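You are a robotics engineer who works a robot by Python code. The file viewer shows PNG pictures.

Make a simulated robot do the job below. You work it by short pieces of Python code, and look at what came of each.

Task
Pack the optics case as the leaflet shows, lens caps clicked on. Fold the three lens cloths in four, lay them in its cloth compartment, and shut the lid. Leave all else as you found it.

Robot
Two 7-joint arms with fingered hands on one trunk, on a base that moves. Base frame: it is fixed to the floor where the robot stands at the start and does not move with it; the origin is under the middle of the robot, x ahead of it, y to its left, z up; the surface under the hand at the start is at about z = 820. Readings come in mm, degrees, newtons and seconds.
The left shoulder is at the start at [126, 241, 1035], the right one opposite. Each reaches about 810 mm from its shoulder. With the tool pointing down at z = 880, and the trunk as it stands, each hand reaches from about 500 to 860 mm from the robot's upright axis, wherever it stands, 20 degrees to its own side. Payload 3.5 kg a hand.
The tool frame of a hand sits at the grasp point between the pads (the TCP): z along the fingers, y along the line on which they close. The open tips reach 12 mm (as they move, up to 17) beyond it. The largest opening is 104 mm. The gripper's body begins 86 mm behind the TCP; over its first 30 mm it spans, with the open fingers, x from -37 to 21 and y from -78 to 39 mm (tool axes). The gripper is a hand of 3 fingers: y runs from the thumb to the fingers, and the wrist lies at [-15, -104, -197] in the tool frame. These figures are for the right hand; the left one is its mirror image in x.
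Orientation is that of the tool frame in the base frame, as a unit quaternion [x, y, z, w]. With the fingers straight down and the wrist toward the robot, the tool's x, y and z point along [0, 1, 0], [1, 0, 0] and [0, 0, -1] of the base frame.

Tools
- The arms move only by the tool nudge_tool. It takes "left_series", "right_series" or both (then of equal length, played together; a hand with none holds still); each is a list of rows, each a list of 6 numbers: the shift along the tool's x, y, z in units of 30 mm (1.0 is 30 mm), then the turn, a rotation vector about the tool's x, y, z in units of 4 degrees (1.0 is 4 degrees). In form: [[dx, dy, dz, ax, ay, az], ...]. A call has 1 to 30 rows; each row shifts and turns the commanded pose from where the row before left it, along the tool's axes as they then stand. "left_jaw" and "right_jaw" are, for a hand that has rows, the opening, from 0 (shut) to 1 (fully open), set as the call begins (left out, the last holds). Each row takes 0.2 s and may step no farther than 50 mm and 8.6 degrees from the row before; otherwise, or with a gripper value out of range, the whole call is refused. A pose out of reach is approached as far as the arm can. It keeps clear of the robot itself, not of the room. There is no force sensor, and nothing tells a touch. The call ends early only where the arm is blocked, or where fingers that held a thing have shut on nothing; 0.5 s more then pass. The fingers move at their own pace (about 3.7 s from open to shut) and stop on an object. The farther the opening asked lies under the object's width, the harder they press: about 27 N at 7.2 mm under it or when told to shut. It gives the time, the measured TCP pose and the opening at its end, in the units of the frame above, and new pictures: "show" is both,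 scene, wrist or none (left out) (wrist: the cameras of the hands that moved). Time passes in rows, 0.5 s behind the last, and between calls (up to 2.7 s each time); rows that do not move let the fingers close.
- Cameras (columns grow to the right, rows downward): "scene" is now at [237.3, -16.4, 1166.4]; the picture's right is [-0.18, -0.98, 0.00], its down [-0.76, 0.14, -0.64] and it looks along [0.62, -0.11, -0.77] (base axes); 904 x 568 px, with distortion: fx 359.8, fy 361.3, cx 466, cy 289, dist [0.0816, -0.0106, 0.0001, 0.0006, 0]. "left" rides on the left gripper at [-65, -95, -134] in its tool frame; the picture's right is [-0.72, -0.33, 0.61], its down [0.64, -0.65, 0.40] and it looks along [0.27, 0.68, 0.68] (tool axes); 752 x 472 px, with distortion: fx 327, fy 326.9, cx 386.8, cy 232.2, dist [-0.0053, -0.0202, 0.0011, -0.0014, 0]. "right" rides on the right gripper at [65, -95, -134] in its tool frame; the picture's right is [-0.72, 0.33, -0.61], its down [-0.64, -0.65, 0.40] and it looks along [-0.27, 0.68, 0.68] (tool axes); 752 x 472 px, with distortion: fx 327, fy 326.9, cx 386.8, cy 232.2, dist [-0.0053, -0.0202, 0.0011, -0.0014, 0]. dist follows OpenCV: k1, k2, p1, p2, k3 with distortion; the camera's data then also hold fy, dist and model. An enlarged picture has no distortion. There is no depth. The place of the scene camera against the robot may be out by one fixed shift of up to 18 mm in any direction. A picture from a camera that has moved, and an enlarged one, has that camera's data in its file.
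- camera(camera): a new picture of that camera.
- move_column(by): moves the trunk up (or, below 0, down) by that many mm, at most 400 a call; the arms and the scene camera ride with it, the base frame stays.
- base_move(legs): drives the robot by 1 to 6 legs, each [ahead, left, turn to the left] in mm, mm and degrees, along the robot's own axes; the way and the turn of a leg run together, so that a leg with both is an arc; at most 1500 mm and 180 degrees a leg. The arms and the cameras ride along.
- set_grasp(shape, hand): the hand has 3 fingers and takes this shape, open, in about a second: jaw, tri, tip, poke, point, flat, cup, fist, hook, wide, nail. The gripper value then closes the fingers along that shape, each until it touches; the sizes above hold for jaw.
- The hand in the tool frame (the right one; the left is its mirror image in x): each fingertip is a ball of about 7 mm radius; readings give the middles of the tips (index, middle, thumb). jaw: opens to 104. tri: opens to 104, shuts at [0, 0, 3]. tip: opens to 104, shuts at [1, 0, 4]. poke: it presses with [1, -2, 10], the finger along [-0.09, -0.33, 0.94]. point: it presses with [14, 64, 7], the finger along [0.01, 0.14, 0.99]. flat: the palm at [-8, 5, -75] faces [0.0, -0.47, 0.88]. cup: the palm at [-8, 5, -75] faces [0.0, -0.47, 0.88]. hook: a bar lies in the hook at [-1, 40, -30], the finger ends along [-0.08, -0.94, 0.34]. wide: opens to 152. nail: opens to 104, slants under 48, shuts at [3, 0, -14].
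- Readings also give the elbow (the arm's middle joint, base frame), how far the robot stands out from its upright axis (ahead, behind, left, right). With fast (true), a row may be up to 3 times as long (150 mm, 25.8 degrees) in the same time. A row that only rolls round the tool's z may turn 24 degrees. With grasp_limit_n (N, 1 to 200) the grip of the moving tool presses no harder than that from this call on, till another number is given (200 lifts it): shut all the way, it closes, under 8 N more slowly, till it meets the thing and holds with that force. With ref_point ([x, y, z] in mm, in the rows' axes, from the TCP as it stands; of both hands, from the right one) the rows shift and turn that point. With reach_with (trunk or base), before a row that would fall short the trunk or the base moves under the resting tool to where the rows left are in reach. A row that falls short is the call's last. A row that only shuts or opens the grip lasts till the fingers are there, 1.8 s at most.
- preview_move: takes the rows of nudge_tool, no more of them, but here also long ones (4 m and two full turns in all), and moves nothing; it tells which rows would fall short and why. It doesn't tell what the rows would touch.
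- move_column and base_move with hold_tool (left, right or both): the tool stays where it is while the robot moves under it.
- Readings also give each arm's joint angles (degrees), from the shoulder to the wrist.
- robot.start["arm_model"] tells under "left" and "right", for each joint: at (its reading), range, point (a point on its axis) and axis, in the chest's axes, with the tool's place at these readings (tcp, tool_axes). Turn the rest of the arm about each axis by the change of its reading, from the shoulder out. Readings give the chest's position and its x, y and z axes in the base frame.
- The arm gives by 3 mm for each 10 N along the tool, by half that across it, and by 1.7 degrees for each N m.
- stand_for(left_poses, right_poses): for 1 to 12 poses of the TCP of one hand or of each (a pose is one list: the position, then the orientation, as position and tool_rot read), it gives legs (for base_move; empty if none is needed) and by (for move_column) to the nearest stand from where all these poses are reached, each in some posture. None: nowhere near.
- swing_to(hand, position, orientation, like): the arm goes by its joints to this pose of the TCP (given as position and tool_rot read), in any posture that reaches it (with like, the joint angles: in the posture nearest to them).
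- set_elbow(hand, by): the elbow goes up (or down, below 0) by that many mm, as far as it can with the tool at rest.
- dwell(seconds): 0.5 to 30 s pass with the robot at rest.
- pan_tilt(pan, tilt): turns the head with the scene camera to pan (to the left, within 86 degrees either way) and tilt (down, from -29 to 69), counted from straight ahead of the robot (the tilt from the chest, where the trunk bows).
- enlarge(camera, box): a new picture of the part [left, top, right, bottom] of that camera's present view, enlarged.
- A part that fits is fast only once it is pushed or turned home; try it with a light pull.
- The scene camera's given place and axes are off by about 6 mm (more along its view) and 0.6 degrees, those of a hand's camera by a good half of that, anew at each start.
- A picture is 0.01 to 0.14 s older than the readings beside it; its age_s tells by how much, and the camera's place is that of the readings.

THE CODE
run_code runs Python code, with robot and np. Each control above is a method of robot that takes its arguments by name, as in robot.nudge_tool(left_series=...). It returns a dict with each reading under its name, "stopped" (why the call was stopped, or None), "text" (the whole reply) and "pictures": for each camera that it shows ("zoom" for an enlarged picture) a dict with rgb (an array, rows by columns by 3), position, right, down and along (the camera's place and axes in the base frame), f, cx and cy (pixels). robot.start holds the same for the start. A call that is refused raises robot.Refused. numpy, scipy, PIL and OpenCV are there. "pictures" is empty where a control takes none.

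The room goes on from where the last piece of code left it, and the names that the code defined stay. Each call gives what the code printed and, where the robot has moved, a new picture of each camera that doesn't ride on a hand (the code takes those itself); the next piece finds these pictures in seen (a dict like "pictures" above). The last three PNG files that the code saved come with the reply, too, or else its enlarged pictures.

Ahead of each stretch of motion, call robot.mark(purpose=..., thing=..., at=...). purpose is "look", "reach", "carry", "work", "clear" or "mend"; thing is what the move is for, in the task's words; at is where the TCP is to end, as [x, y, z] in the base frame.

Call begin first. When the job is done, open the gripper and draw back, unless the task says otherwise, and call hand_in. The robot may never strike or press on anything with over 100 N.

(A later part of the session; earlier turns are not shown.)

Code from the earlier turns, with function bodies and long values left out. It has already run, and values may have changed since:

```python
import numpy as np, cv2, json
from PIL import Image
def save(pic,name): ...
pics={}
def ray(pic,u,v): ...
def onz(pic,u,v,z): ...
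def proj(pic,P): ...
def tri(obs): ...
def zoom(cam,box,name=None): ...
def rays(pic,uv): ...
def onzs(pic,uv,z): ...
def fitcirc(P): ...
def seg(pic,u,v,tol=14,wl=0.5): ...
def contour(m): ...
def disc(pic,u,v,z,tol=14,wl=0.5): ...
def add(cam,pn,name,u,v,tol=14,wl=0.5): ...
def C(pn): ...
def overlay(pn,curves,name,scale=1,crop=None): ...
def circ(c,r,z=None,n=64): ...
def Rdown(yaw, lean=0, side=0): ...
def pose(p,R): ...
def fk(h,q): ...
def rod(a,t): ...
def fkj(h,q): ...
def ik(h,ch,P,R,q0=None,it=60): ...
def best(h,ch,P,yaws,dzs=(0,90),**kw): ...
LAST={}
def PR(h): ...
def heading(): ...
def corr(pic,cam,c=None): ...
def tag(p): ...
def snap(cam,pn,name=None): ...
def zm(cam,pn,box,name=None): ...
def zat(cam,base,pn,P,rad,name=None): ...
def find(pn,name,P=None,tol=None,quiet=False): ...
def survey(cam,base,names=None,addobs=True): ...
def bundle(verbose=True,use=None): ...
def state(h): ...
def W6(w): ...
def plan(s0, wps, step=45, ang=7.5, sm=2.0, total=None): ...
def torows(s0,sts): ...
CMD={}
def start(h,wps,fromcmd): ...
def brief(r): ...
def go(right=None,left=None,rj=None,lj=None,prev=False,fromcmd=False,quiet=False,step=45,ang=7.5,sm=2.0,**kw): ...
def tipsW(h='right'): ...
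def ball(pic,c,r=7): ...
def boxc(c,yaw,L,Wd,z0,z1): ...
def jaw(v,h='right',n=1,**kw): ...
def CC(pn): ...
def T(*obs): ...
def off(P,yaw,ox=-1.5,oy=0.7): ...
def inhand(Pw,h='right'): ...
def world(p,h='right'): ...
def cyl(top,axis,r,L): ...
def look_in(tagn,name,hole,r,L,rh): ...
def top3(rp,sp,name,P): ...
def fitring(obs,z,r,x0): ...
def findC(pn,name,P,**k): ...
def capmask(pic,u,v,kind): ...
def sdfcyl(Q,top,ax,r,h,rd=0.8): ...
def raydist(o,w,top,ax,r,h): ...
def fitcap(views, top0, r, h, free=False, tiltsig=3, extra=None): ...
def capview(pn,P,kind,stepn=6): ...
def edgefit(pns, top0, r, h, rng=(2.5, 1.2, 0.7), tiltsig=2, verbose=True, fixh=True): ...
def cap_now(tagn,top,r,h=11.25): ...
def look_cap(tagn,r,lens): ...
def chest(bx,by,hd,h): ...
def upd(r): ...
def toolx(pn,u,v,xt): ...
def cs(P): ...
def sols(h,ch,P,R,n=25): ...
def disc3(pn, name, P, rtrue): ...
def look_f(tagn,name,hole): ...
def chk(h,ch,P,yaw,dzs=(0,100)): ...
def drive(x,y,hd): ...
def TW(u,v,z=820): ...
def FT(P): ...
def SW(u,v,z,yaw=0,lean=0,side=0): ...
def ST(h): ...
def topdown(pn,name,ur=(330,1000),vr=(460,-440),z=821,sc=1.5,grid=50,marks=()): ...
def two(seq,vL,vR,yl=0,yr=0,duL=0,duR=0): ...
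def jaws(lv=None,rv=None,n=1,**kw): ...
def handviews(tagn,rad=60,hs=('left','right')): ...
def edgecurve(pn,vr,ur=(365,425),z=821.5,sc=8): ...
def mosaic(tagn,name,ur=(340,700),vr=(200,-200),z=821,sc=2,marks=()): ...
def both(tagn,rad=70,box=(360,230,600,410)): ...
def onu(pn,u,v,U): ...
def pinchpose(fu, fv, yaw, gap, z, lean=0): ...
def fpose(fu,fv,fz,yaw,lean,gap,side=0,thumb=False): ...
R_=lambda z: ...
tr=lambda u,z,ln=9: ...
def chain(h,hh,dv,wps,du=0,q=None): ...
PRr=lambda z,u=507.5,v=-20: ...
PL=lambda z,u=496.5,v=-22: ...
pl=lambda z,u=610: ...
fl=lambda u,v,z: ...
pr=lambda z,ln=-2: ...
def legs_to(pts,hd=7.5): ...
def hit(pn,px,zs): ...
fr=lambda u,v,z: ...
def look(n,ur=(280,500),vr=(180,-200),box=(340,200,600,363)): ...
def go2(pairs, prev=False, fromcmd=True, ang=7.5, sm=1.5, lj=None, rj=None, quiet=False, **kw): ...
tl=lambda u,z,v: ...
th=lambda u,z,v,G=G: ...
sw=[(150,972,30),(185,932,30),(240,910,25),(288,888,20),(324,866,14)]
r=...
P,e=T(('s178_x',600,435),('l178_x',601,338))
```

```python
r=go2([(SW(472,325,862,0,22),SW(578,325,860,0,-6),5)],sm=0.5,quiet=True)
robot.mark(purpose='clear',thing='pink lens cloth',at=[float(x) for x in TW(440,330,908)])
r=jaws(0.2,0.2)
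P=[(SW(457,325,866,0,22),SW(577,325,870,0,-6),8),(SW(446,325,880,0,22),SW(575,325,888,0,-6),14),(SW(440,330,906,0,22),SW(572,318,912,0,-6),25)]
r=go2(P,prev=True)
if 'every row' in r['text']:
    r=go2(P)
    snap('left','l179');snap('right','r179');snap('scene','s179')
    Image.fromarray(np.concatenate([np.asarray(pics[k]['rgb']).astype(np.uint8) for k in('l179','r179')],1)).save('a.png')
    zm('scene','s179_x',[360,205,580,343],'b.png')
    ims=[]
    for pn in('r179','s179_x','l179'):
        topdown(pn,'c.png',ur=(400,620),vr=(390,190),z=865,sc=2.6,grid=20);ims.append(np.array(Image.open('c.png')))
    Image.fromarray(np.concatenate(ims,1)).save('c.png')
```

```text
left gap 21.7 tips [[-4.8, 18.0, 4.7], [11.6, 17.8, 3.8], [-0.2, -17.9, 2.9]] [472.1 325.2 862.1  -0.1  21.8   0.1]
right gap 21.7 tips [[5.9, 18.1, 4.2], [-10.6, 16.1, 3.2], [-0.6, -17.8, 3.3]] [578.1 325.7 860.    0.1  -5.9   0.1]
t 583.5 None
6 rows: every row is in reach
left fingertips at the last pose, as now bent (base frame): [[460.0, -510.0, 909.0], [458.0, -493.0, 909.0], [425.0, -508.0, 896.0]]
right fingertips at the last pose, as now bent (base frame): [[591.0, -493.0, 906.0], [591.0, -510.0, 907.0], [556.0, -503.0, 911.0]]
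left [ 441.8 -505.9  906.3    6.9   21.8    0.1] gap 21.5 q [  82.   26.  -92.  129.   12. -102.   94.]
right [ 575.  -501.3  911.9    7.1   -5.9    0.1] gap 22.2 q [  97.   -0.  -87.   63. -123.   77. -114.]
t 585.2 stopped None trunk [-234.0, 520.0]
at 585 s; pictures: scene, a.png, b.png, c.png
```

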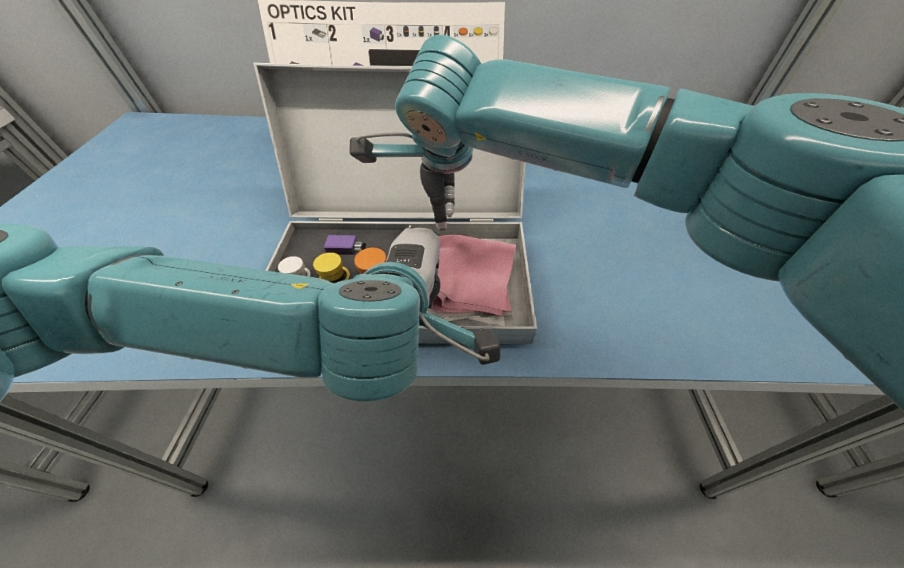

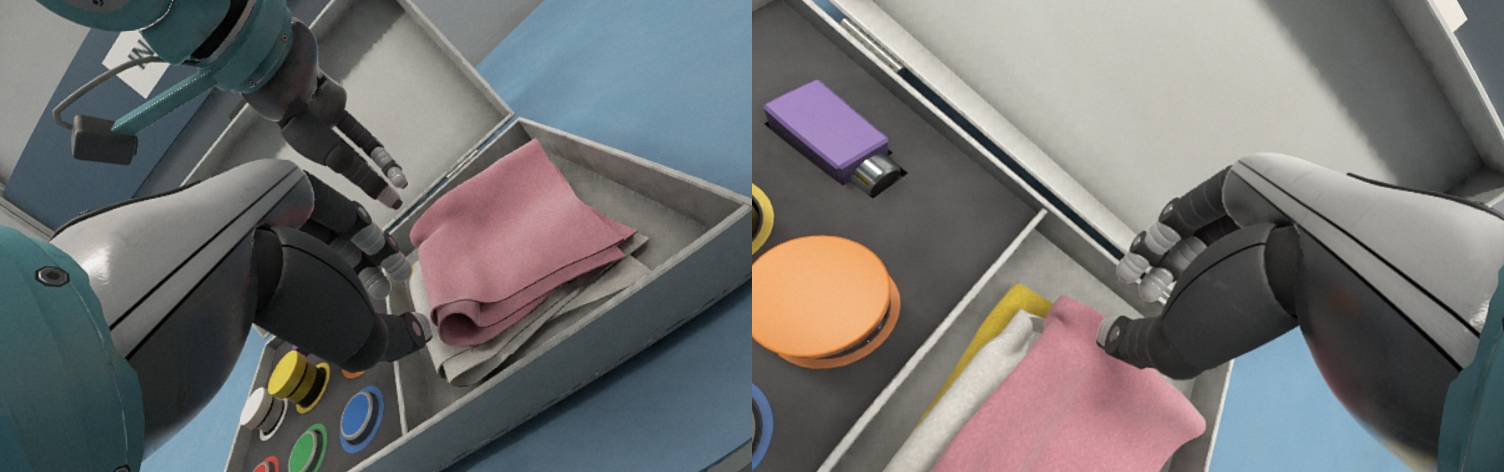

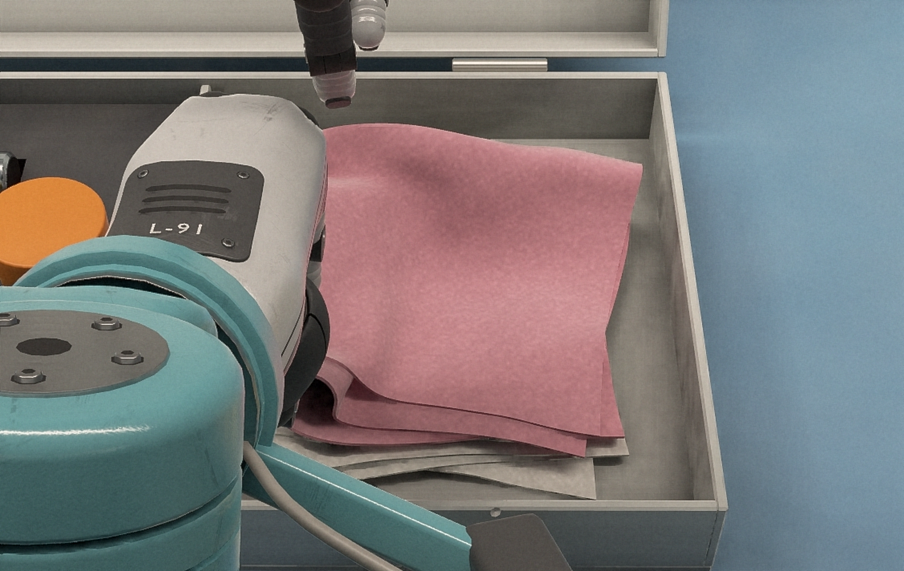

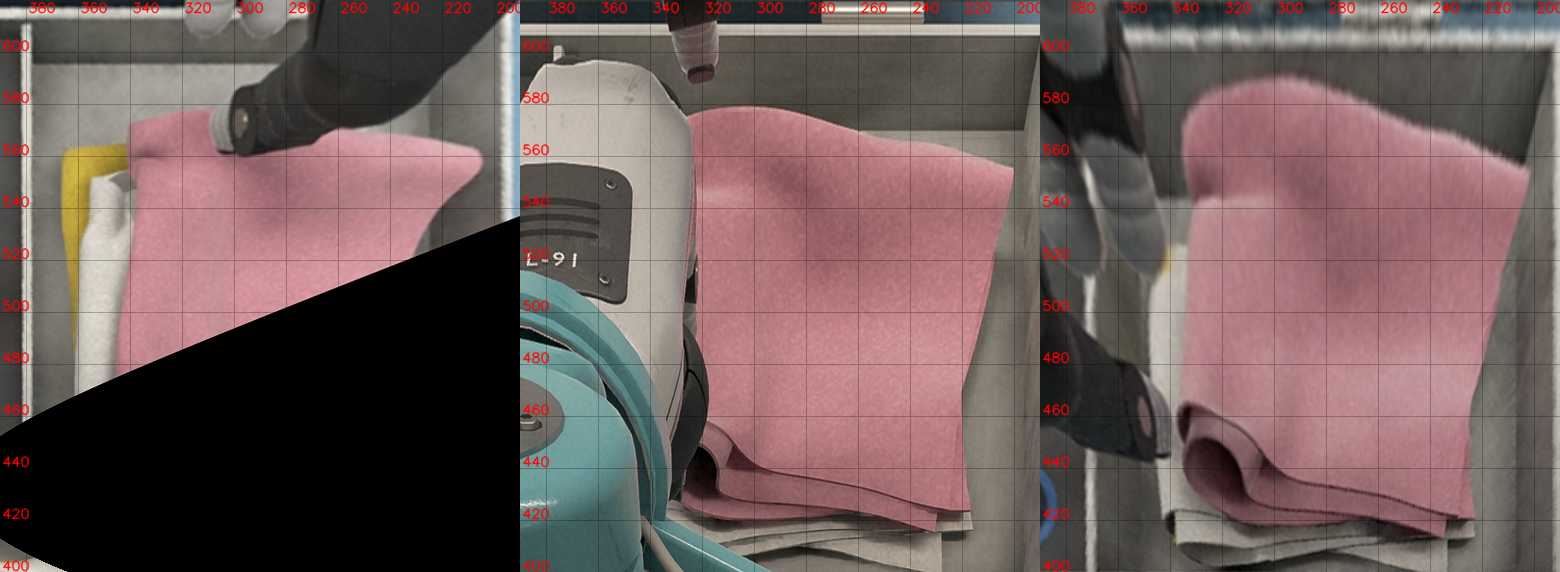

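```python
robot.mark(purpose='work',thing='pink lens cloth: pat the fold flat',at=[float(x) for x in TW(479,324,859)])
P=[(SW(473,325,893,0,22),SW(556,296,895,0,-14),20),(SW(478,324,876,0,22),SW(553,294,877,0,-14),12),(SW(479,324,859,0,22),SW(553,294,858,0,-14),6)]
r=go2(P,prev=True)
if 'every row' in r['text']:
    r=go2(P)
    for h in('left','right'): print(h,[FT(t).round(1) for t in tipsW(h)],FT(CMD[h][:3]),ST(h))
    snap('left','l180');snap('right','r180');snap('scene','s180')
    Image.fromarray(np.concatenate([np.asarray(pics[k]['rgb']).astype(np.uint8) for k in('l180','r180')],1)).save('a.png')
```

```text
8 rows: every row is in reach
left fingertips at the last pose, as now bent (base frame): [[500.0, -511.0, 862.0], [498.0, -494.0, 862.0], [464.0, -509.0, 849.0]]
right fingertips at the last pose, as now bent (base frame): [[574.0, -519.0, 850.0], [576.0, -536.0, 850.0], [540.0, -530.0, 859.0]]
left [ 481.7 -506.6  859.2    6.9   21.9    0.2] gap 21.5 q [ 79.  25. -95. 117.   8. -92.  94.]
right [ 558.9 -527.3  857.8    7.1  -14.     0.1] gap 22.2 q [  92.    2.  -88.   62. -119.   76. -117.]
t 587.2 stopped None trunk [-234.0, 520.0]
left [array([497.8, 319.6, 861.5]), array([497.2, 336. , 862.3]), array([463.8, 324.2, 849.8])] [479. 324. 859.] [479.3 324.4 859.2  -0.1  21.9   0.2]
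right [array([567.9, 300.1, 849.5]), array([570.1, 283.3, 849. ]), array([535.3, 293.8, 858.9])] [553. 294. 858.] [553.4 294.5 857.8   0.1 -14.    0.1]
at 587 s; pictures: scene, a.png
```

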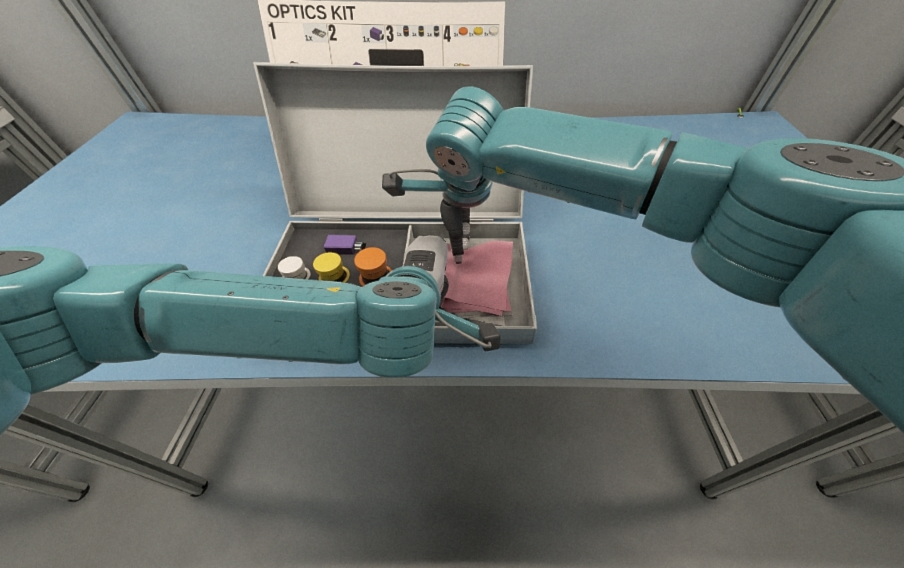

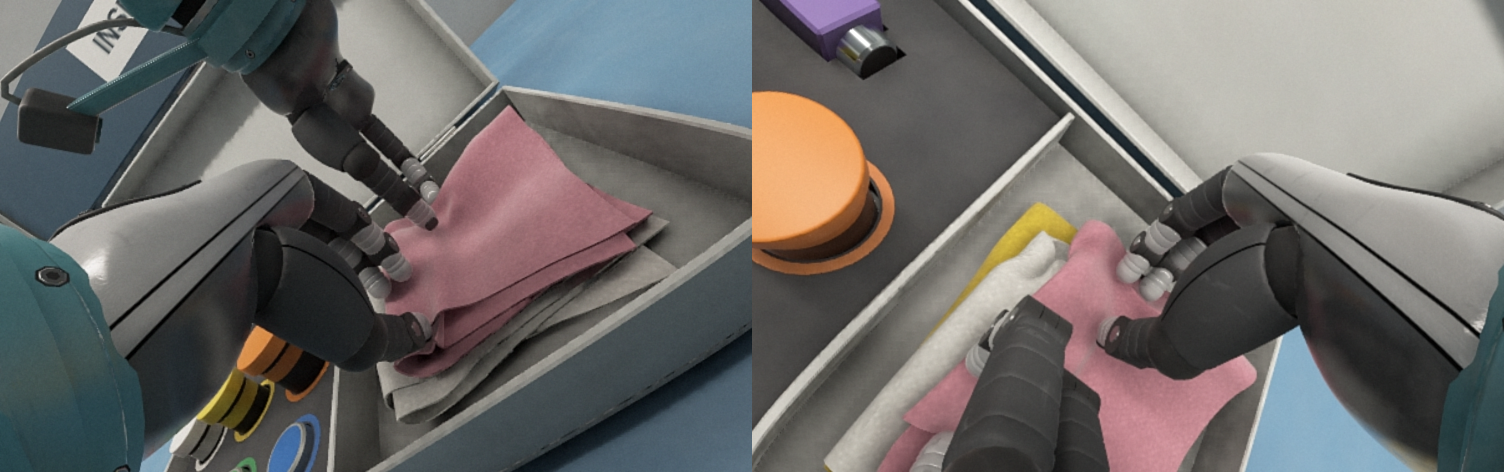

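```python
zm('scene','s180_x',[335,20,465,102],'a.png')
def crop(pn,box,k):
    im=np.asarray(pics[pn]['rgb']).astype(np.uint8)[box[1]:box[3],box[0]:box[2]]
    im=cv2.resize(im,None,fx=k,fy=k,interpolation=cv2.INTER_CUBIC)
    for x in range((box[0]//10+1)*10,box[2],10):
        cv2.line(im,(int((x-box[0]+.5)*k),0),(int((x-box[0]+.5)*k),6),(255,0,0),1)
        if x%20==0: cv2.putText(im,str(x),(int((x-box[0])*k)-10,18),0,.4,(255,0,0),1)
    for y in range((box[1]//10+1)*10,box[3],10):
        cv2.line(im,(0,int((y-box[1]+.5)*k)),(6,int((y-box[1]+.5)*k)),(255,0,0),1);cv2.putText(im,str(y),(8,int((y-box[1])*k)+6),0,.4,(255,0,0),1)
    cv2.putText(im,pn,(im.shape[1]-70,im.shape[0]-8),0,.6,(0,0,255),2)
    return im
cand=[]
for k in pics:
    if '_' in k: continue
    try:
        c=C(k);P_=TW(748,377,1065);d=(P_-c['position'])@c['along'];uv=proj(c,P_)[0];H,W=np.asarray(pics[k]['rgb']).shape[:2]
        if d>50 and 25<uv[0]<W-25 and 10<uv[1]<H-10 and np.linalg.norm(P_-c['position'])/d<1.9: cand.append((k,FT(c['position']).round().astype(int).tolist(),uv.round().astype(int).tolist()))
    except Exception as e: pass
print(cand)
```

```text
[('r0', [437, 751, 1110], [676, 235]), ('s1', [275, 791, 1197], [429, 168]), ('s2', [150, 831, 1574], [479, 211]), ('s3', [133, 864, 1543], [603, 20]), ('s4', [237, 870, 1366], [639, 95]), ('s5', [237, 871, 1366], [639, 95]), ('s6', [237, 870, 1366], [639, 95]), ('s7', [237, 870, 1366], [639, 95]), ('s8', [237, 870, 1366], [639, 95]), ('s9', [237, 871, 1365], [639, 94]), ('r11', [417, 488, 1029], [666, 21]), ('s11', [237, 870, 1366], [639, 95]), ('s12', [236, 871, 1366], [639, 95]), ('s13', [237, 871, 1365], [639, 94]), ('r15', [416, 554, 1025], [709, 88]), ('s15', [237, 870, 1366], [639, 95]), ('r16', [604, 834, 1019], [674, 35]), ('r17',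 [602, 834, 984], [706, 11]), ('s18', [237, 870, 1366], [639, 95]), ('s19', [237, 870, 1366], [639, 95]), ('s20', [237, 870, 1366], [639, 95]), ('s21', [236, 870, 1366], [638, 95]), ('s22', [237, 870, 1366], [639, 95]), ('r23', [420, 490, 1031], [666, 27]), ('s23', [237, 871, 1365], [639, 94]), ('r24', [422, 491, 1019], [683, 13]), ('s24', [237, 871, 1365], [639, 95]), ('r25', [421, 491, 1017], [686, 11]), ('s25', [236, 871, 1365], [639, 95]), ('r26', [422, 492, 1013], [689, 10]), ('s26', [236, 872, 1365], [639, 95]), ('r27', [421, 491, 1021], [681, 13]), ('s27', [237, 870, 1365], [639, 94]), ('s28', [237, 870, 1365], [639, 94]), ('r30', [421, 552, 1023], [716, 82]), ('s30', [238, 871, 1362], [640, 93]), ('s31', [237, 871, 1362], [640, 93]), ('s32', [238, 871, 1362], [640, 93]), ('s36', [238, 871, 1365], [639, 94]), ('s37', [238, 871, 1364], [639, 94]), ('s39', [238, 870, 1364], [639, 94]), ('s40', [237, 871, 1364], [639, 94]), ('s41', [236, 871, 1365], [639, 94]), ('s42', [238, 870, 1364], [639, 94]), ('s43', [238, 871, 1365], [639, 94]), ('s45', [237, 871, 1365], [639, 94]), ('s46', [237, 871, 1365], [639, 94]), ('s49', [238, 871, 1364], [640, 94]), ('s50', [238, 871, 1364], [639, 94]), ('s51', [238, 870, 1364], [639, 94]), ('s53', [238, 871, 1364], [640, 94]), ('s54', [237, 871, 1364], [639, 94]), ('s55', [238, 871, 1364], [639, 94]), ('s56', [143, 6, 1367], [250, 124]), ('s57', [143, 6, 1367], [250, 124]), ('s58', [143, 6, 1367], [250, 124]), ('s59', [143, 6, 1367], [250, 124]), ('s60', [143, 6, 1367], [250, 124]), ('s61', [143, 6, 1367], [250, 124]), ('s62', [143, 6, 1368], [250, 125]), ('s64', [142, 6, 1368], [250, 125]), ('s65', [143, 6, 1368], [250, 125]), ('l66', [402, 41, 1122], [103, 244]), ('s66', [143, 6, 1368], [250, 125]), ('s67', [143, 6, 1368], [250, 125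]), ('l68', [374, 87, 1053], [52, 171]), ('s68', [143, 6, 1368], [250, 124]), ('s70', [143, 6, 1368], [250, 125]), ('l72', [393, 55, 1021], [32, 142]), ('l73', [477, 41, 1250], [207, 324]), ('s73', [143, 6, 1368], [250, 125]), ('s74', [143, 6, 1368], [250, 124]), ('s77', [143, 6, 1368], [250, 125]), ('l78', [478, 36, 1237], [196, 328]), ('s78', [142, 6, 1369], [250, 125]), ('s79', [143, 6, 1369], [250, 125]), ('s80', [143, 6, 1368], [250, 125]), ('s81', [143, 6, 1368], [250, 125]), ('s84', [143, 6, 1368], [250, 125]), ('s85', [142, 6, 1368], [250, 125]), ('s86', [142, 6, 1368], [250, 125]), ('s87', [143, 6, 1368], [250, 125]), ('s89', [142, 6, 1369], [250, 125]), ('l90', [384, 33, 1112], [96, 235]), ('s90', [143, 6, 1367], [250, 124]), ('s91', [143, 6, 1368], [250, 125]), ('s92', [143, 6, 1368], [250, 125]), ('s93', [141, 6, 1369], [251, 125]), ('s96', [182, 6, 1266], [202, 63]), ('s98', [181, 6, 1266], [202, 63]), ('s99', [182, 6, 1266], [202, 62]), ('s100', [182, 6, 1266], [202, 62]), ('s102', [182, 6, 1266], [202, 63]), ('s103', [182, 6, 1266], [202, 63]), ('s105', [182, 6, 1266], [202, 63]), ('s106', [182, 6, 1266], [202, 62]), ('s107', [182, 6, 1267], [202, 63]), ('s109', [181, 7, 1267], [203, 63]), ('s110', [182, 6, 1266], [202, 62]), ('s112', [182, 6, 1266], [202, 62]), ('s113', [182, 6, 1266], [202, 62]), ('s115', [182, 6, 1266], [202, 62]), ('l116', [458, 29, 1121], [85, 290]), ('s116', [182, 6, 1265], [201, 62]), ('s117', [0, 22, 1265], [258, 20]), ('s118', [0, 22, 1266], [258, 21]), ('s119', [-1, 23, 1266], [259, 21]), ('s120', [1, 22, 1265], [258, 20]), ('l120', [135, -68, 846], [249, 258]), ('l120z', [135, -68, 846], [60, 275]), ('s121', [0, 22, 1265], [258, 20]), ('l122', [178, -69, 904], [234, 263]), ('s122', [0, 22, 1266], [258, 21]), ('l123', [203, -69,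 1101], [210, 264]), ('s123', [0, 22, 1265], [258, 20]), ('l124', [320, 192, 1039], [246, 161]), ('l125', [322, 136, 1029], [213, 186]), ('l126', [322, 282, 938], [214, 42]), ('s126', [119, 284, 1266], [408, 51]), ('l127', [335, 207, 1059], [81, 68]), ('s127', [119, 284, 1265], [408, 51]), ('s128', [119, 283, 1266], [408, 51]), ('s129', [119, 284, 1265], [408, 51]), ('l130', [330, 185, 946], [136, 91]), ('l131', [333, 205, 945], [147, 77]), ('s132', [119, 284, 1266], [408, 51]), ('l132', [424, 316, 1088], [212, 25]), ('s133', [119, 284, 1266], [408, 51]), ('s134', [176, -3, 1266], [191, 61]), ('l134', [481, 28, 1088], [33, 300]), ('s136', [176, -3, 1266], [191, 61]), ('s137', [175, -3, 1266], [191, 62]), ('s138', [175, -3, 1266], [191, 61]), ('s139', [176, -3, 1266], [191, 61]), ('s141', [175, -3, 1266], [191, 61]), ('l142', [444, 38, 1123], [92, 273]), ('s142', [176, -3, 1266], [191, 61]), ('s143', [-7, -6, 1267], [242, 19]), ('s144', [-7, -6, 1266], [242, 19]), ('s145', [-7, -6, 1266], [242, 19]), ('l146', [195, -92, 826], [220, 261]), ('s146', [-8, -6, 1267], [242, 19]), ('l147', [183, -92, 858], [233, 272]), ('s147', [-8, -6, 1267], [242, 19]), ('l148', [188, -92, 861], [232, 274]), ('l149', [174, -92, 846], [233, 267]), ('s149', [-8, -6, 1267], [242, 19]), ('l150', [202, -90, 1096], [199, 272]), ('s150', [-7, -6, 1266], [242, 19]), ('l151', [327, 53, 1096], [218, 258]), ('s151', [118, 273, 1266], [401, 51]), ('l152', [325, 266, 948], [214, 60]), ('s152', [118, 273, 1265], [401, 51]), ('l153', [293, 266, 992], [254, 88]), ('s153', [118, 272, 1265], [401, 51]), ('l154', [326, 271, 945], [213, 54]), ('s154', [118, 273, 1265], [401, 51]), ('l155', [469, 317, 1072], [187, 21]), ('s155', [118, 273, 1266], [401, 51]), ('s156', [5, -301, 1266], [38, 12]), ('s158', [5, -301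, 1266], [37, 12]), ('s159', [5, -301, 1266], [38, 13]), ('s160', [5, -302, 1266], [38, 13]), ('s161', [5, -301, 1266], [38, 13]), ('s162', [4, -302, 1266], [38, 13]), ('s163', [5, -302, 1266], [38, 13]), ('s164', [5, -302, 1266], [38, 13]), ('s165', [5, -302, 1266], [37, 12]), ('s167', [5, -302, 1266], [37, 13]), ('s168', [5, -301, 1266], [37, 12]), ('l169', [304, -262, 1127], [41, 322]), ('s169', [5, -302, 1266], [37, 12]), ('s170', [5, -301, 1265], [37, 12]), ('s171', [4, -301, 1266], [38, 13]), ('l172', [183, -389, 859], [158, 348]), ('s172', [5, -301, 1266], [37, 12]), ('l173', [189, -389, 865], [158, 351]), ('l174', [176, -389, 849], [159, 343]), ('s174', [5, -301, 1266], [38, 12]), ('l175', [181, -388, 912], [151, 350]), ('s175', [5, -301, 1266], [37, 13]), ('l176', [206, -388, 1096], [123, 357]), ('l177', [326, 50, 1096], [220, 257]), ('s177', [129, 276, 1266], [401, 54]), ('l178', [332, 260, 958], [215, 71]), ('s178', [129, 276, 1266], [401, 54]), ('l179', [300, 266, 998], [256, 92]), ('s179', [129, 276, 1266], [401, 54]), ('l180', [339, 260, 951], [207, 65]), ('s180', [129, 276, 1265], [401, 54])]
at 587 s; pictures: a.png
```

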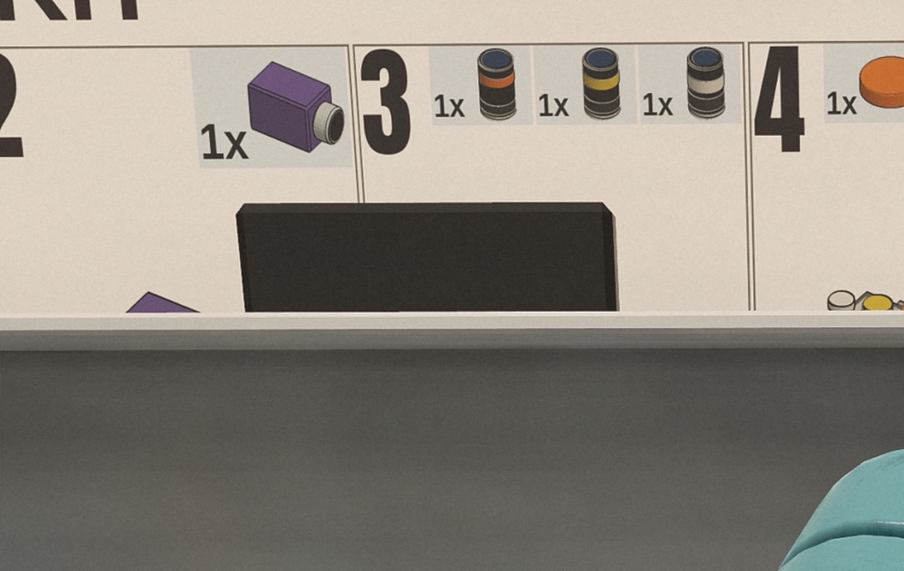

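```python
def cr(pn,w=60,h=45,k=6,P_=None):
    uv=proj(C(pn),TW(748,377,1065) if P_ is None else P_)[0];H,W=np.asarray(pics[pn]['rgb']).shape[:2]
    x=int(min(max(uv[0],w),W-w));y=int(min(max(uv[1],h),H-h));return crop(pn,(x-w,y-h,x+w,y+h),k)
A=[cr(k,k=5) for k in('l73','l134','l151','r0','s2','l155')]
Image.fromarray(np.concatenate([np.concatenate(A[:3],1),np.concatenate(A[3:],1)],0)).save('a.png')
Image.fromarray(np.asarray(pics['l73']['rgb']).astype(np.uint8)).save('b.png')
```

```text
at 587 s; pictures: a.png, b.png
```

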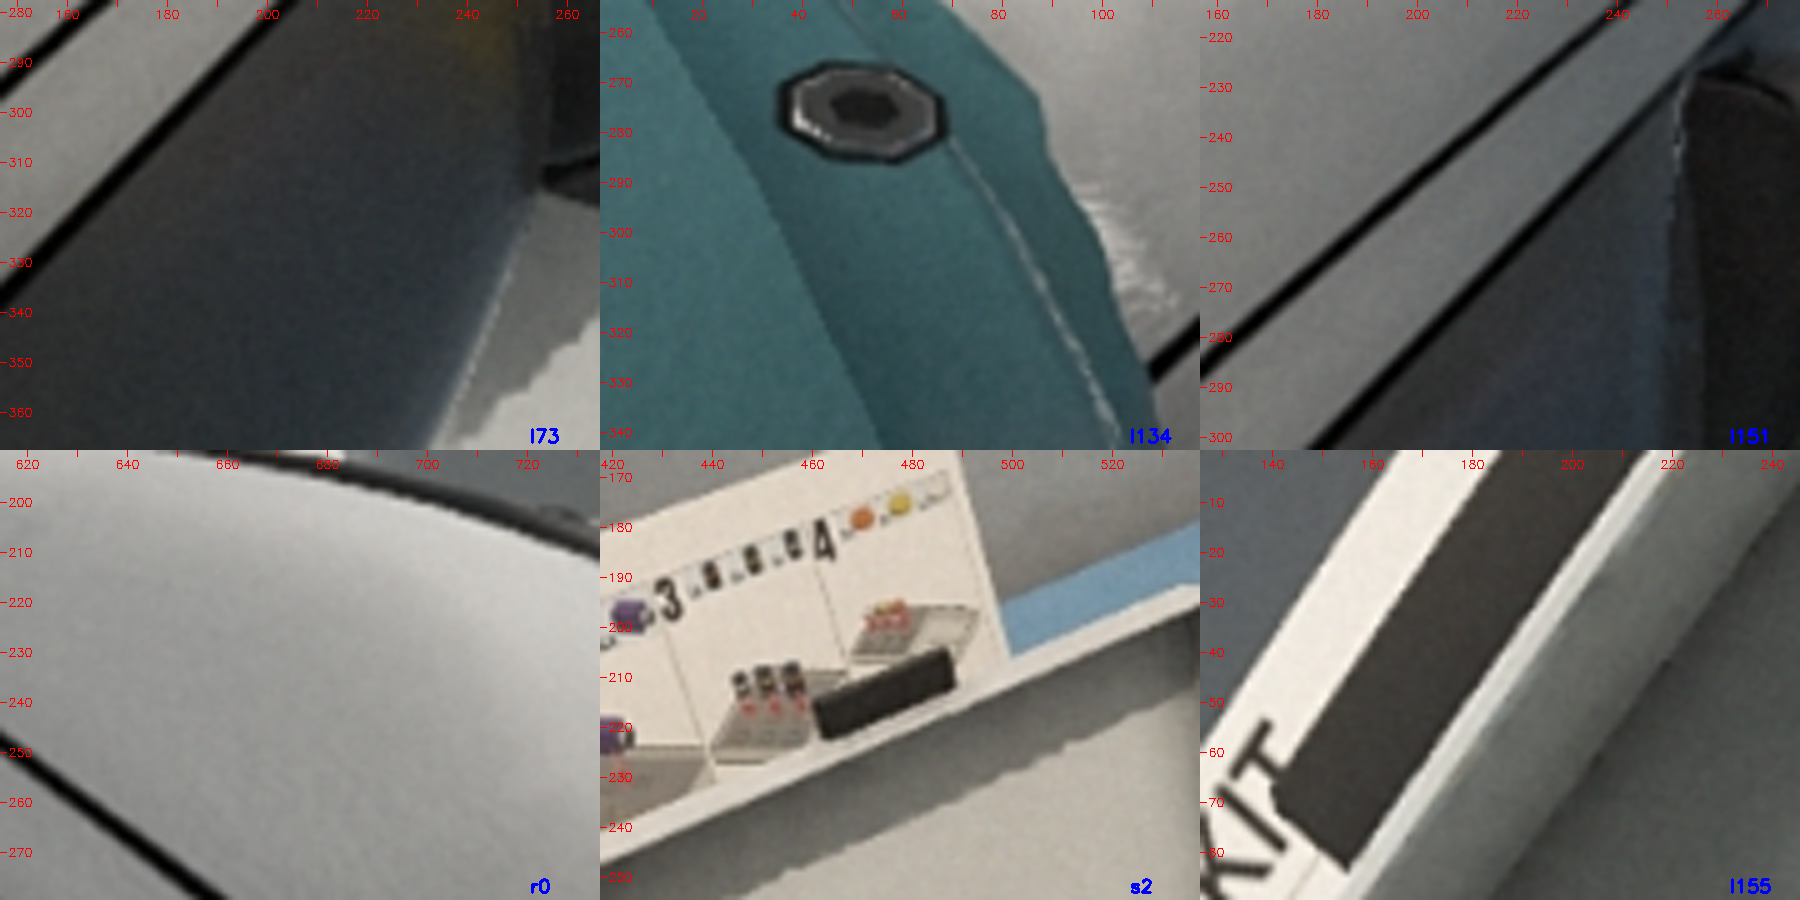

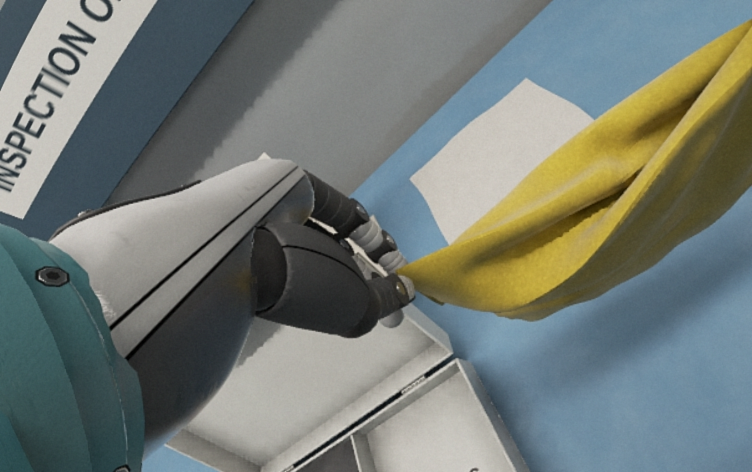

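```python
A=[cr(k,w=50,h=37,k=6) for k in('s2','s4','s56','s136','s168','l153')]
Image.fromarray(np.concatenate([np.concatenate(A[:3],1),np.concatenate(A[3:],1)],0)).save('a.png')
```

```text
at 587 s; pictures: a.png
```

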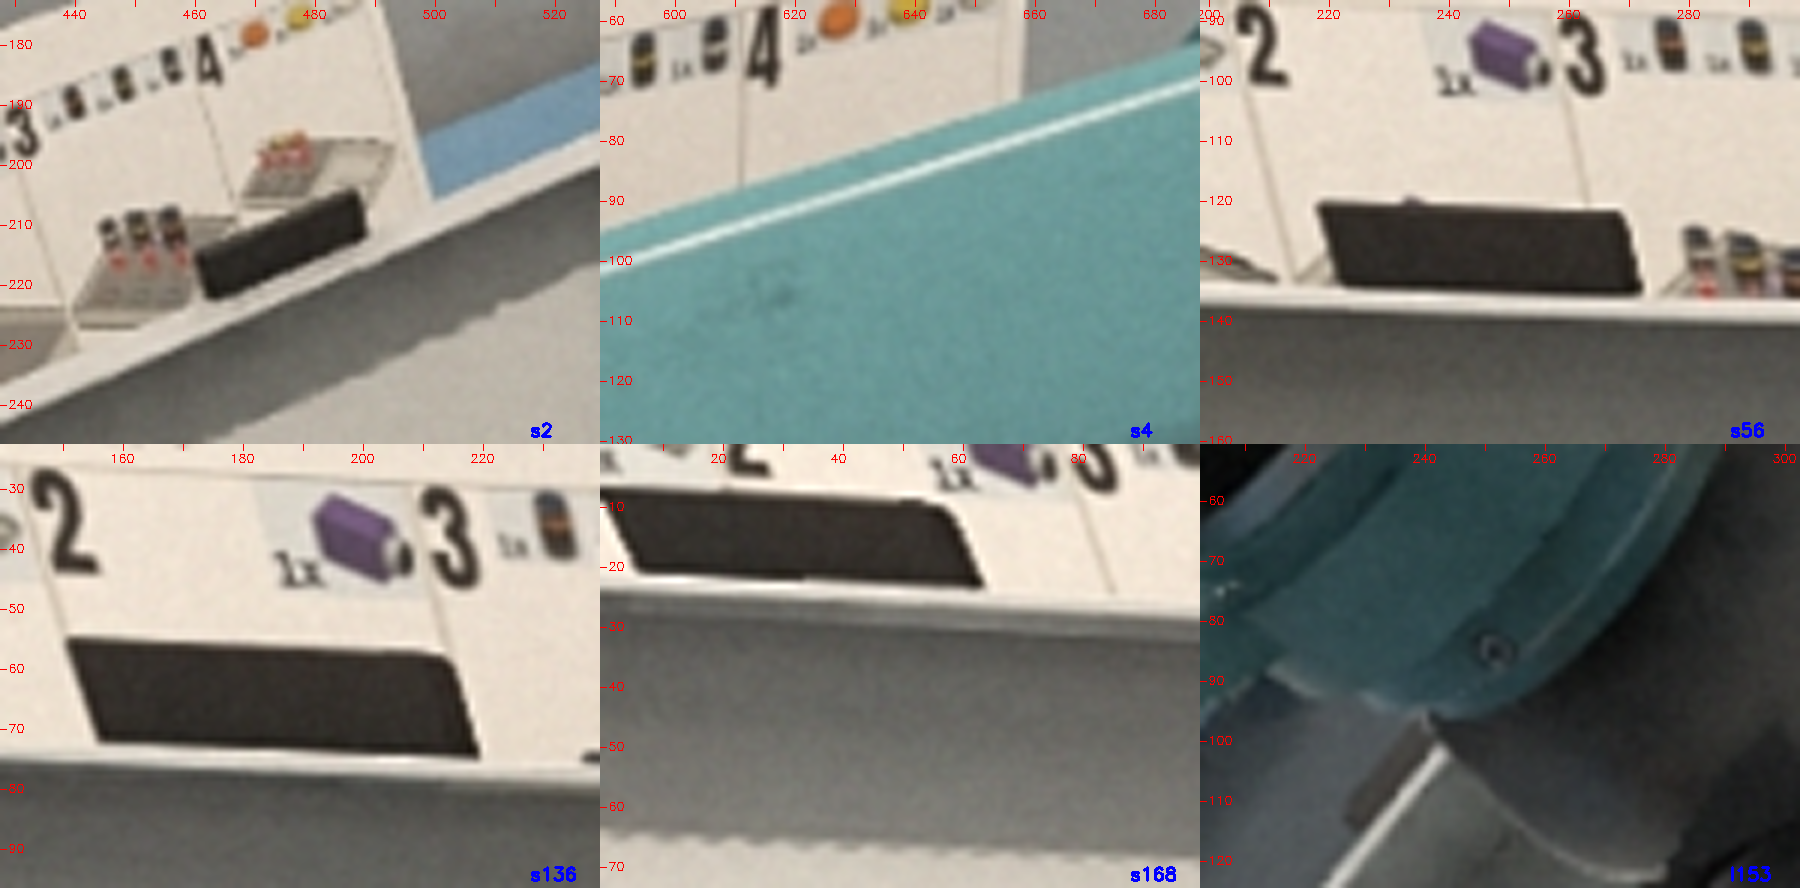

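```python
P,e=T(('s180_x',237,213),('s136',150.3,54.8),('s56',217.8,120.2),('s2',459.7,215.5),('l155',139.5,68));print('tabL',FT(P).round(1),np.round(e,1))
P,e=T(('s180_x',612,212),('s136',214.5,58),('s56',269,122),('s168',58,10),('s2',487,204));print('tabR',FT(P).round(1),np.round(e,1))
P,e=T(('s56',221.8,134.3),('s2',463,222.7));print('baseL',FT(P).round(1),np.round(e,1))
P,e=T(('s56',272,135.3),('s2',488.8,212));print('baseR',FT(P).round(1),np.round(e,1))
A=[crop('s172',(135,15,235,90),6),crop('s172',(165,135,265,210),6),crop('s136',(300,60,400,135),6),crop('s136',(290,200,390,275),6),crop('r177',(400,0,500,75),6),crop('r177',(160,180,260,255),6)]
Image.fromarray(np.concatenate([np.concatenate(A[:3],1),np.concatenate(A[3:],1)],0)).save('a.png')
Image.fromarray(crop('s172',(0,0,290,300),3)).save('b.png')
```

```text
tabL [ 751.   426.1 1069.3] [2.2 1.  1.2 1.9 3.1]
tabR [ 751.5  345.2 1068.4] [1.3 0.  0.3 0.6 1.2]
baseL [ 740.8  425.7 1052. ] [1.7 1.7]
baseR [ 743.1  345.5 1050.6] [0.5 0.5]
at 587 s; pictures: a.png, b.png
```

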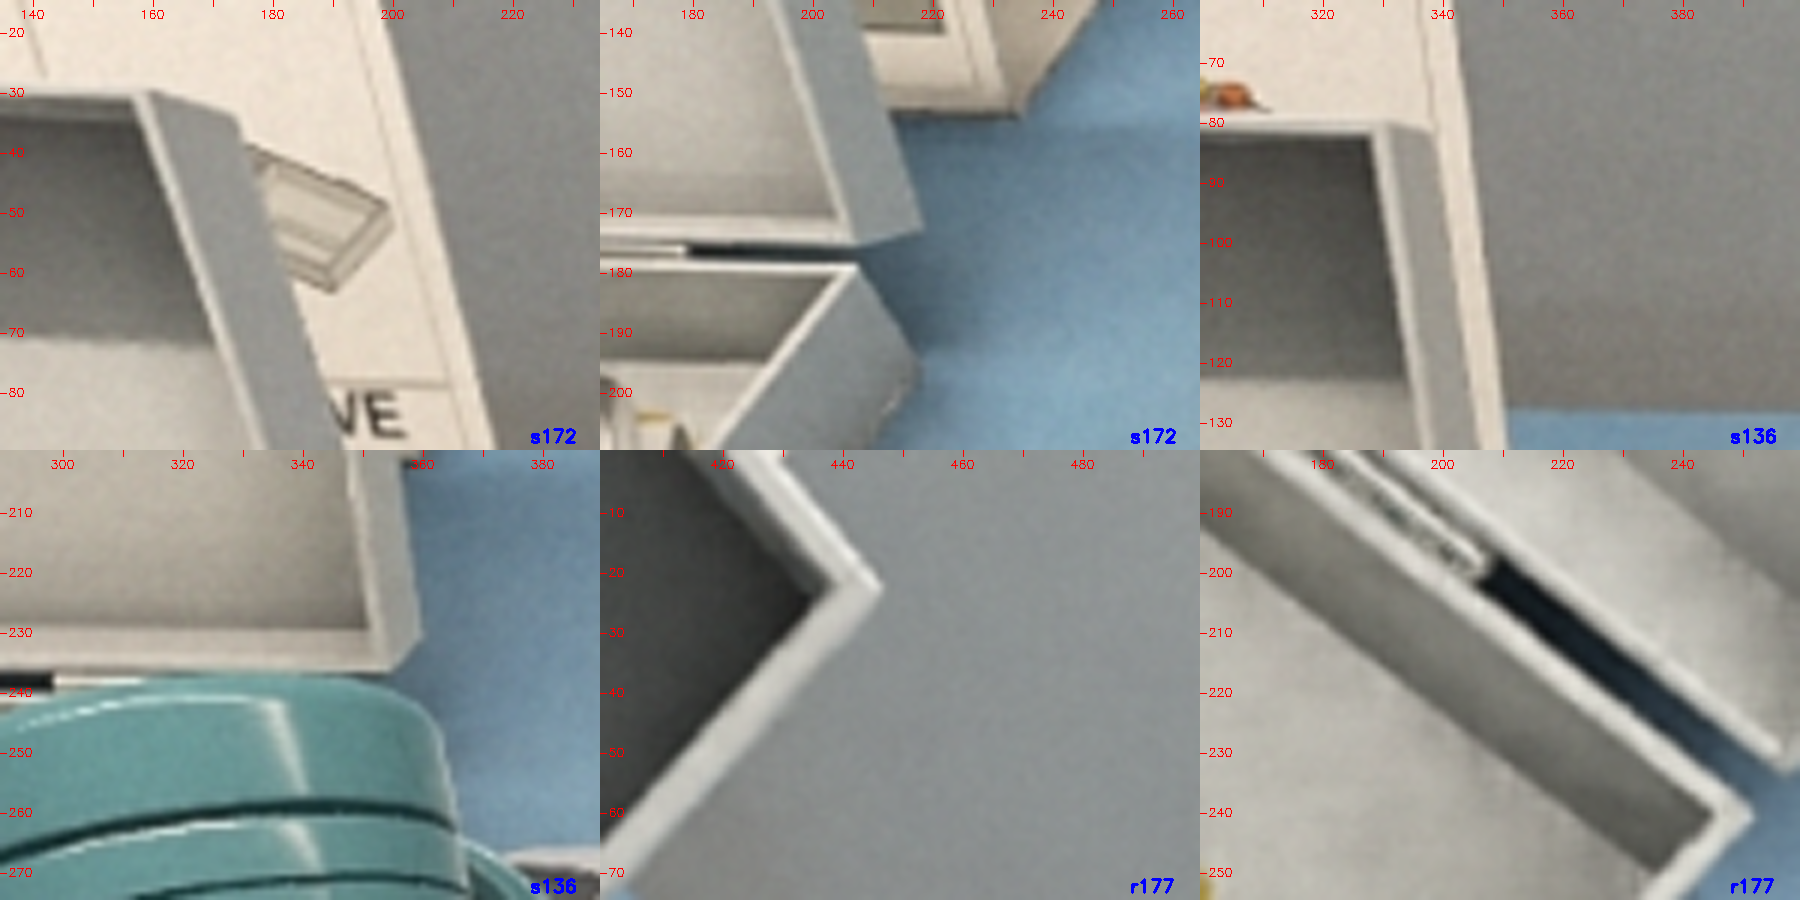

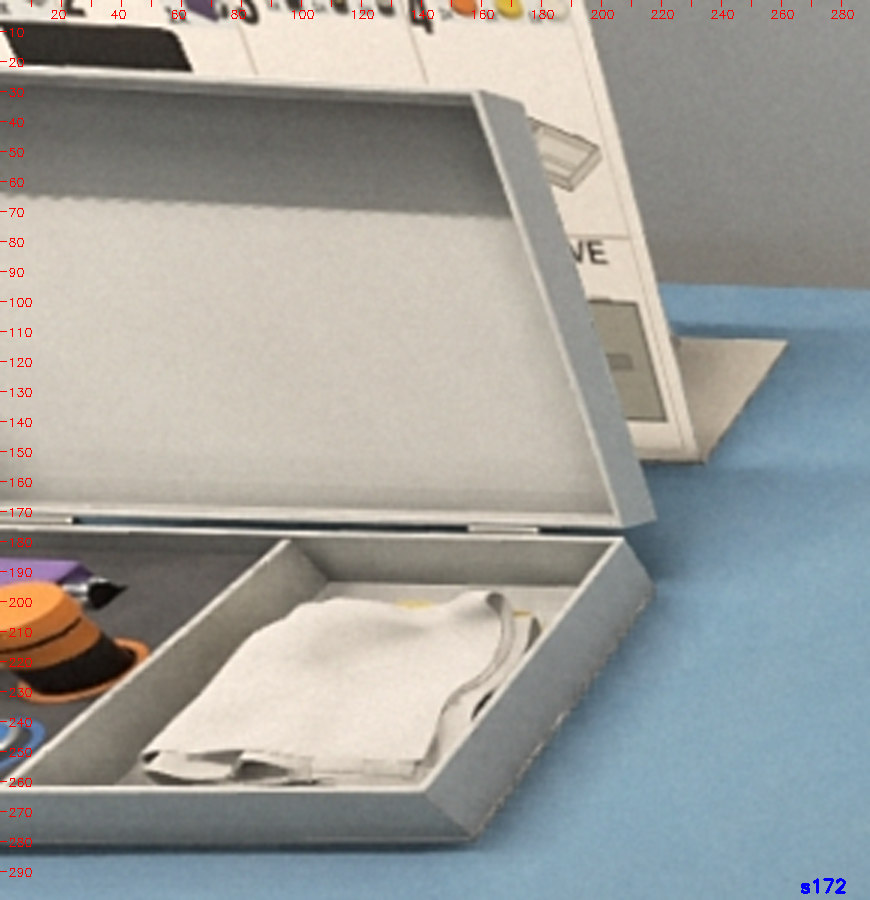

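```python
def TT(nm,*o):
    P,e=T(*o);print(nm,FT(P).round(1),np.round(e,1));return FT(P)
TT('rim top R',('s172',159.3,29.6),('s136',331.2,79.8),('r177',446.3,22.5))
TT('top top R',('s172',174.3,34),('s136',338.5,81.8))
TT('rim hinge R',('s172',207,175.4),('s136',354.8,236),('r177',257,233))
TT('top hinge R',('s172',218,172.8),('s136',359.8,230.3))
TT('case back R',('s172',207,178.5),('r177',251.5,240.5))
TT('hinge end',('s172',178.8,176.3),('r177',207,199))
A=[crop('s136',(300,0,400,75),6),crop('s136',(320,140,420,215),6),crop('s172',(150,0,250,75),6)]
Image.fromarray(np.concatenate(A,1)).save('a.png')
print(hit('s172',(234,154),[820]),hit('s172',(261,113),[820]))
```

```text
rim top R [ 719.7  185.5 1058.9] [1.  1.3 1.4]
top top R [ 745.1  183.5 1046. ] [0.3 0.3]
rim hinge R [627.1 186.6 860.6] [1.8 1.7 0.8]
top hinge R [652.  184.  850.5] [0.8 0.8]
case back R [619.9 186.3 858.2] [0.5 0.5]
hinge end [623.5 236.3 859.7] [0.9 0.9]
[array([772., 215., 820.])] [array([967., 222., 820.])]
at 587 s; pictures: a.png
```

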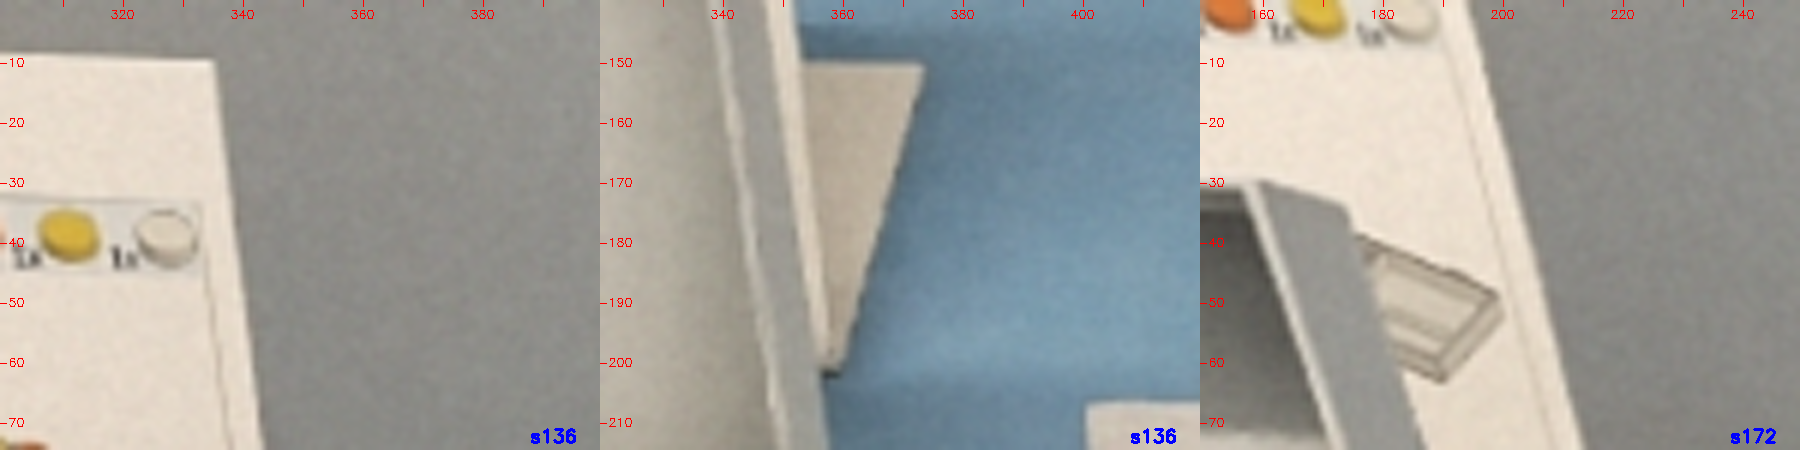

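```python
TT('leaflet top R',('s136',335,9.5),('s2',489,164))
HU,HZ,VT=623.5,858.5,384.0
def LP(thd,r,n):
    t=np.radians(thd);er=np.array([-np.cos(t),np.sin(t)]);en=np.array([np.sin(t),np.cos(t)])
    return np.array([HU,HZ])+r*er+n*en
def FP(thd,r,n,lean,gap,thumb=False,yaw=0):
    u,z=LP(thd,r,n);return fpose(u,VT,z,yaw,lean,gap,thumb=thumb)
print(LP(115.6,245,24),LP(0,245,24))
q0=np.array(LAST['left_joint angles'])
for du in(-48,-75,-100):
  for l0,le in((15,50),(25,60),(25,40)):
    W=[FP(115.6,262,44,l0,60),FP(115.6,237,43,l0,60),FP(100,236,39,l0*.6,60),FP(88,236,39,5,60)]+[FP(t,236,16.5,5+(le-5)*(88-t)/88,18,True) for t in(70,50,30,15,0)]+[SW(360,VT,885,0,le)]
    print(du,l0,le,chain('left',100,274,W,du=du,q=q0))
print(robot.start['arm_model']['left'] if False else [j.get('range') for j in robot.start['arm_model']['left']['joints']] if isinstance(robot.start['arm_model']['left'],dict) and 'joints' in robot.start['arm_model']['left'] else robot.start['arm_model']['left'])
```

```text
leaflet top R [ 911.1  216.1 1077.5] [9. 9.]
[ 751.  1069.1] [378.5 882.5]
-48 15 50 [(25, 32), (30, 44), (39, 62), (35, 74), (34, 98), (18, 125), (1, 143), (-6, 144), (8, 135), (5, 138)]
-48 25 60 [(34, 53), (36, 60), (41, 71), (35, 74), (34, 100), (15, 128), (-3, 144), (1, 142), (14, 130), (12, 132)]
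-48 25 40 [(34, 53), (36, 60), (41, 71), (35, 74), (34, 95), (21, 122), (3, 140), (-8, 144), (5, 139), (0, 143)]
-75 15 50 [(-218, 2), (-397, 2), (-851, 2), (-817, 2), (-871, 2), (-872, 2), (-887, 2), (-902, 2), (-920, 2), (-944, 2)]
-75 25 60 [(26, 35), (30, 45), (37, 60), (36, 64), (36, 92), (21, 122), (5, 139), (5, 138), (17, 126), (14, 129)]
-75 25 40 [(26, 35), (30, 45), (37, 60), (36, 64), (36, 88), (27, 116), (9, 135), (4, 140), (8, 135), (4, 140)]
-100 15 50 [(-156, 58), (-127, 55), (25, 31), (34, 52), (38, 83), (30, 114), (11, 132), (8, 135), (15, 128), (11, 133)]
-100 25 60 [(-22, 2), (17, 19), (32, 47), (34, 52), (38, 85), (27, 117), (10, 134), (9, 134), (20, 123), (17, 126)]
-100 25 40 [(-22, 2), (17, 19), (32, 47), (34, 52), (38, 80), (32, 111), (14, 130), (9, 135), (12, 131), (7, 137)]
{'at': [127.5, 49.92, -77.04, 130.06, 81.92, -96.88, 78.43], 'range': [[-66.0, 170.0], [-23.0, 147.0], [-147.0, 147.0], [2.0, 144.0], [-164.0, 164.0], [-115.0, 115.0], [-172.0, 172.0]], 'point': [[20.0, 173.5, 0.0], [20.0, 240.5, 0.0], [66.2, 309.8, 35.5], [187.1, 453.3, 136.3], [208.5, 371.8, 177.3], [212.2, 187.7, 221.1], [256.8, 187.7, 188.8]], 'axis': [[0.0, -1.0, 0.0], [-0.6087, 0.0, 0.7934], [-0.5108, -0.7652, -0.3919], [0.7293, -0.1444, -0.6687], [-0.0196, 0.9727, -0.2314], [-0.5746, -0.2003, -0.7935], [-0.81, 0.0001, 0.5865]], 'slides': [False, False, False, False, False, False, False], 'tcp': [370.0, 172.6, 63.2], 'tool_axes': [[0.0002, 1.0, 0.0001], [0.9558, -0.0002, 0.2939], [0.2939, 0.0001, -0.9558]]}
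at 587 s; pictures: none, as the robot has not moved
```

```python
def FP(thd,r,n,lean,gap,thumb=False,side=0):
    u,z=LP(thd,r,n);return fpose(u,VT,z,0,lean,gap,side=side,thumb=thumb)
for sd in(0,15,25,35,-30):
  for le in(55,70):
    W=[FP(115.6,262,44,22,60),FP(115.6,237,43,22,60),FP(100,236,39,13,60),FP(88,236,39,5,60)]+[FP(t,236,16.5,5+(le-5)*(88-t)/88,18,True,side=sd*min(1,(88-t)/50)) for t in(70,50,40,30,20,10,0)]+[SW(360,VT,885,0,le,sd)]
    print(sd,le,chain('left',100,274,W,du=-48,q=q0))
```

```text
0 55 [(32, 48), (35, 56), (41, 69), (35, 74), (34, 99), (17, 127), (7, 137), (0, 143), (-12, 144), (3, 141), (11, 133), (8, 135)]
0 70 [(32, 48), (35, 56), (41, 69), (35, 74), (34, 101), (13, 131), (4, 140), (-5, 144), (1, 142), (9, 134), (21, 122), (20, 124)]
15 55 [(32, 48), (35, 56), (41, 69), (35, 74), (31, 97), (19, 123), (11, 131), (2, 136), (-14, 138), (-193, 138), (17, 126), (15, 129)]
15 70 [(32, 48), (35, 56), (41, 69), (35, 74), (31, 100), (15, 126), (4, 134), (-24, 137), (-64, 136), (16, 128), (27, 117), (26, 118)]
25 55 [(32, 48), (35, 56), (41, 69), (35, 74), (30, 96), (16, 119), (10, 126), (5, 130), (0, 131), (-13, 128), (-85, 120), (-126, 124)]
25 70 [(32, 48), (35, 56), (41, 69), (35, 74), (29, 99), (13, 123), (5, 128), (0, 130), (-20, 129), (-113, 122), (27, 111), (31, 112)]
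35 55 [(32, 48), (35, 56), (41, 69), (35, 74), (28, 94), (14, 115), (9, 119), (4, 123), (0, 123), (-36, 120), (-94, 112), (-137, 115)]
35 70 [(32, 48), (35, 56), (41, 69), (35, 74), (27, 97), (11, 118), (5, 121), (0, 123), (-42, 121), (-126, 114), (-567, 130), (29, 106)]
-30 55 [(32, 48), (35, 56), (41, 69), (35, 74), (41, 101), (14, 130), (5, 139), (-5, 144), (-9, 144), (4, 140), (13, 131), (9, 134)]
-30 70 [(32, 48), (35, 56), (41, 69), (35, 74), (40, 104), (10, 133), (3, 141), (0, 144), (3, 141), (10, 133), (22, 121), (20, 123)]
at 587 s; pictures: none, as the robot has not moved
```

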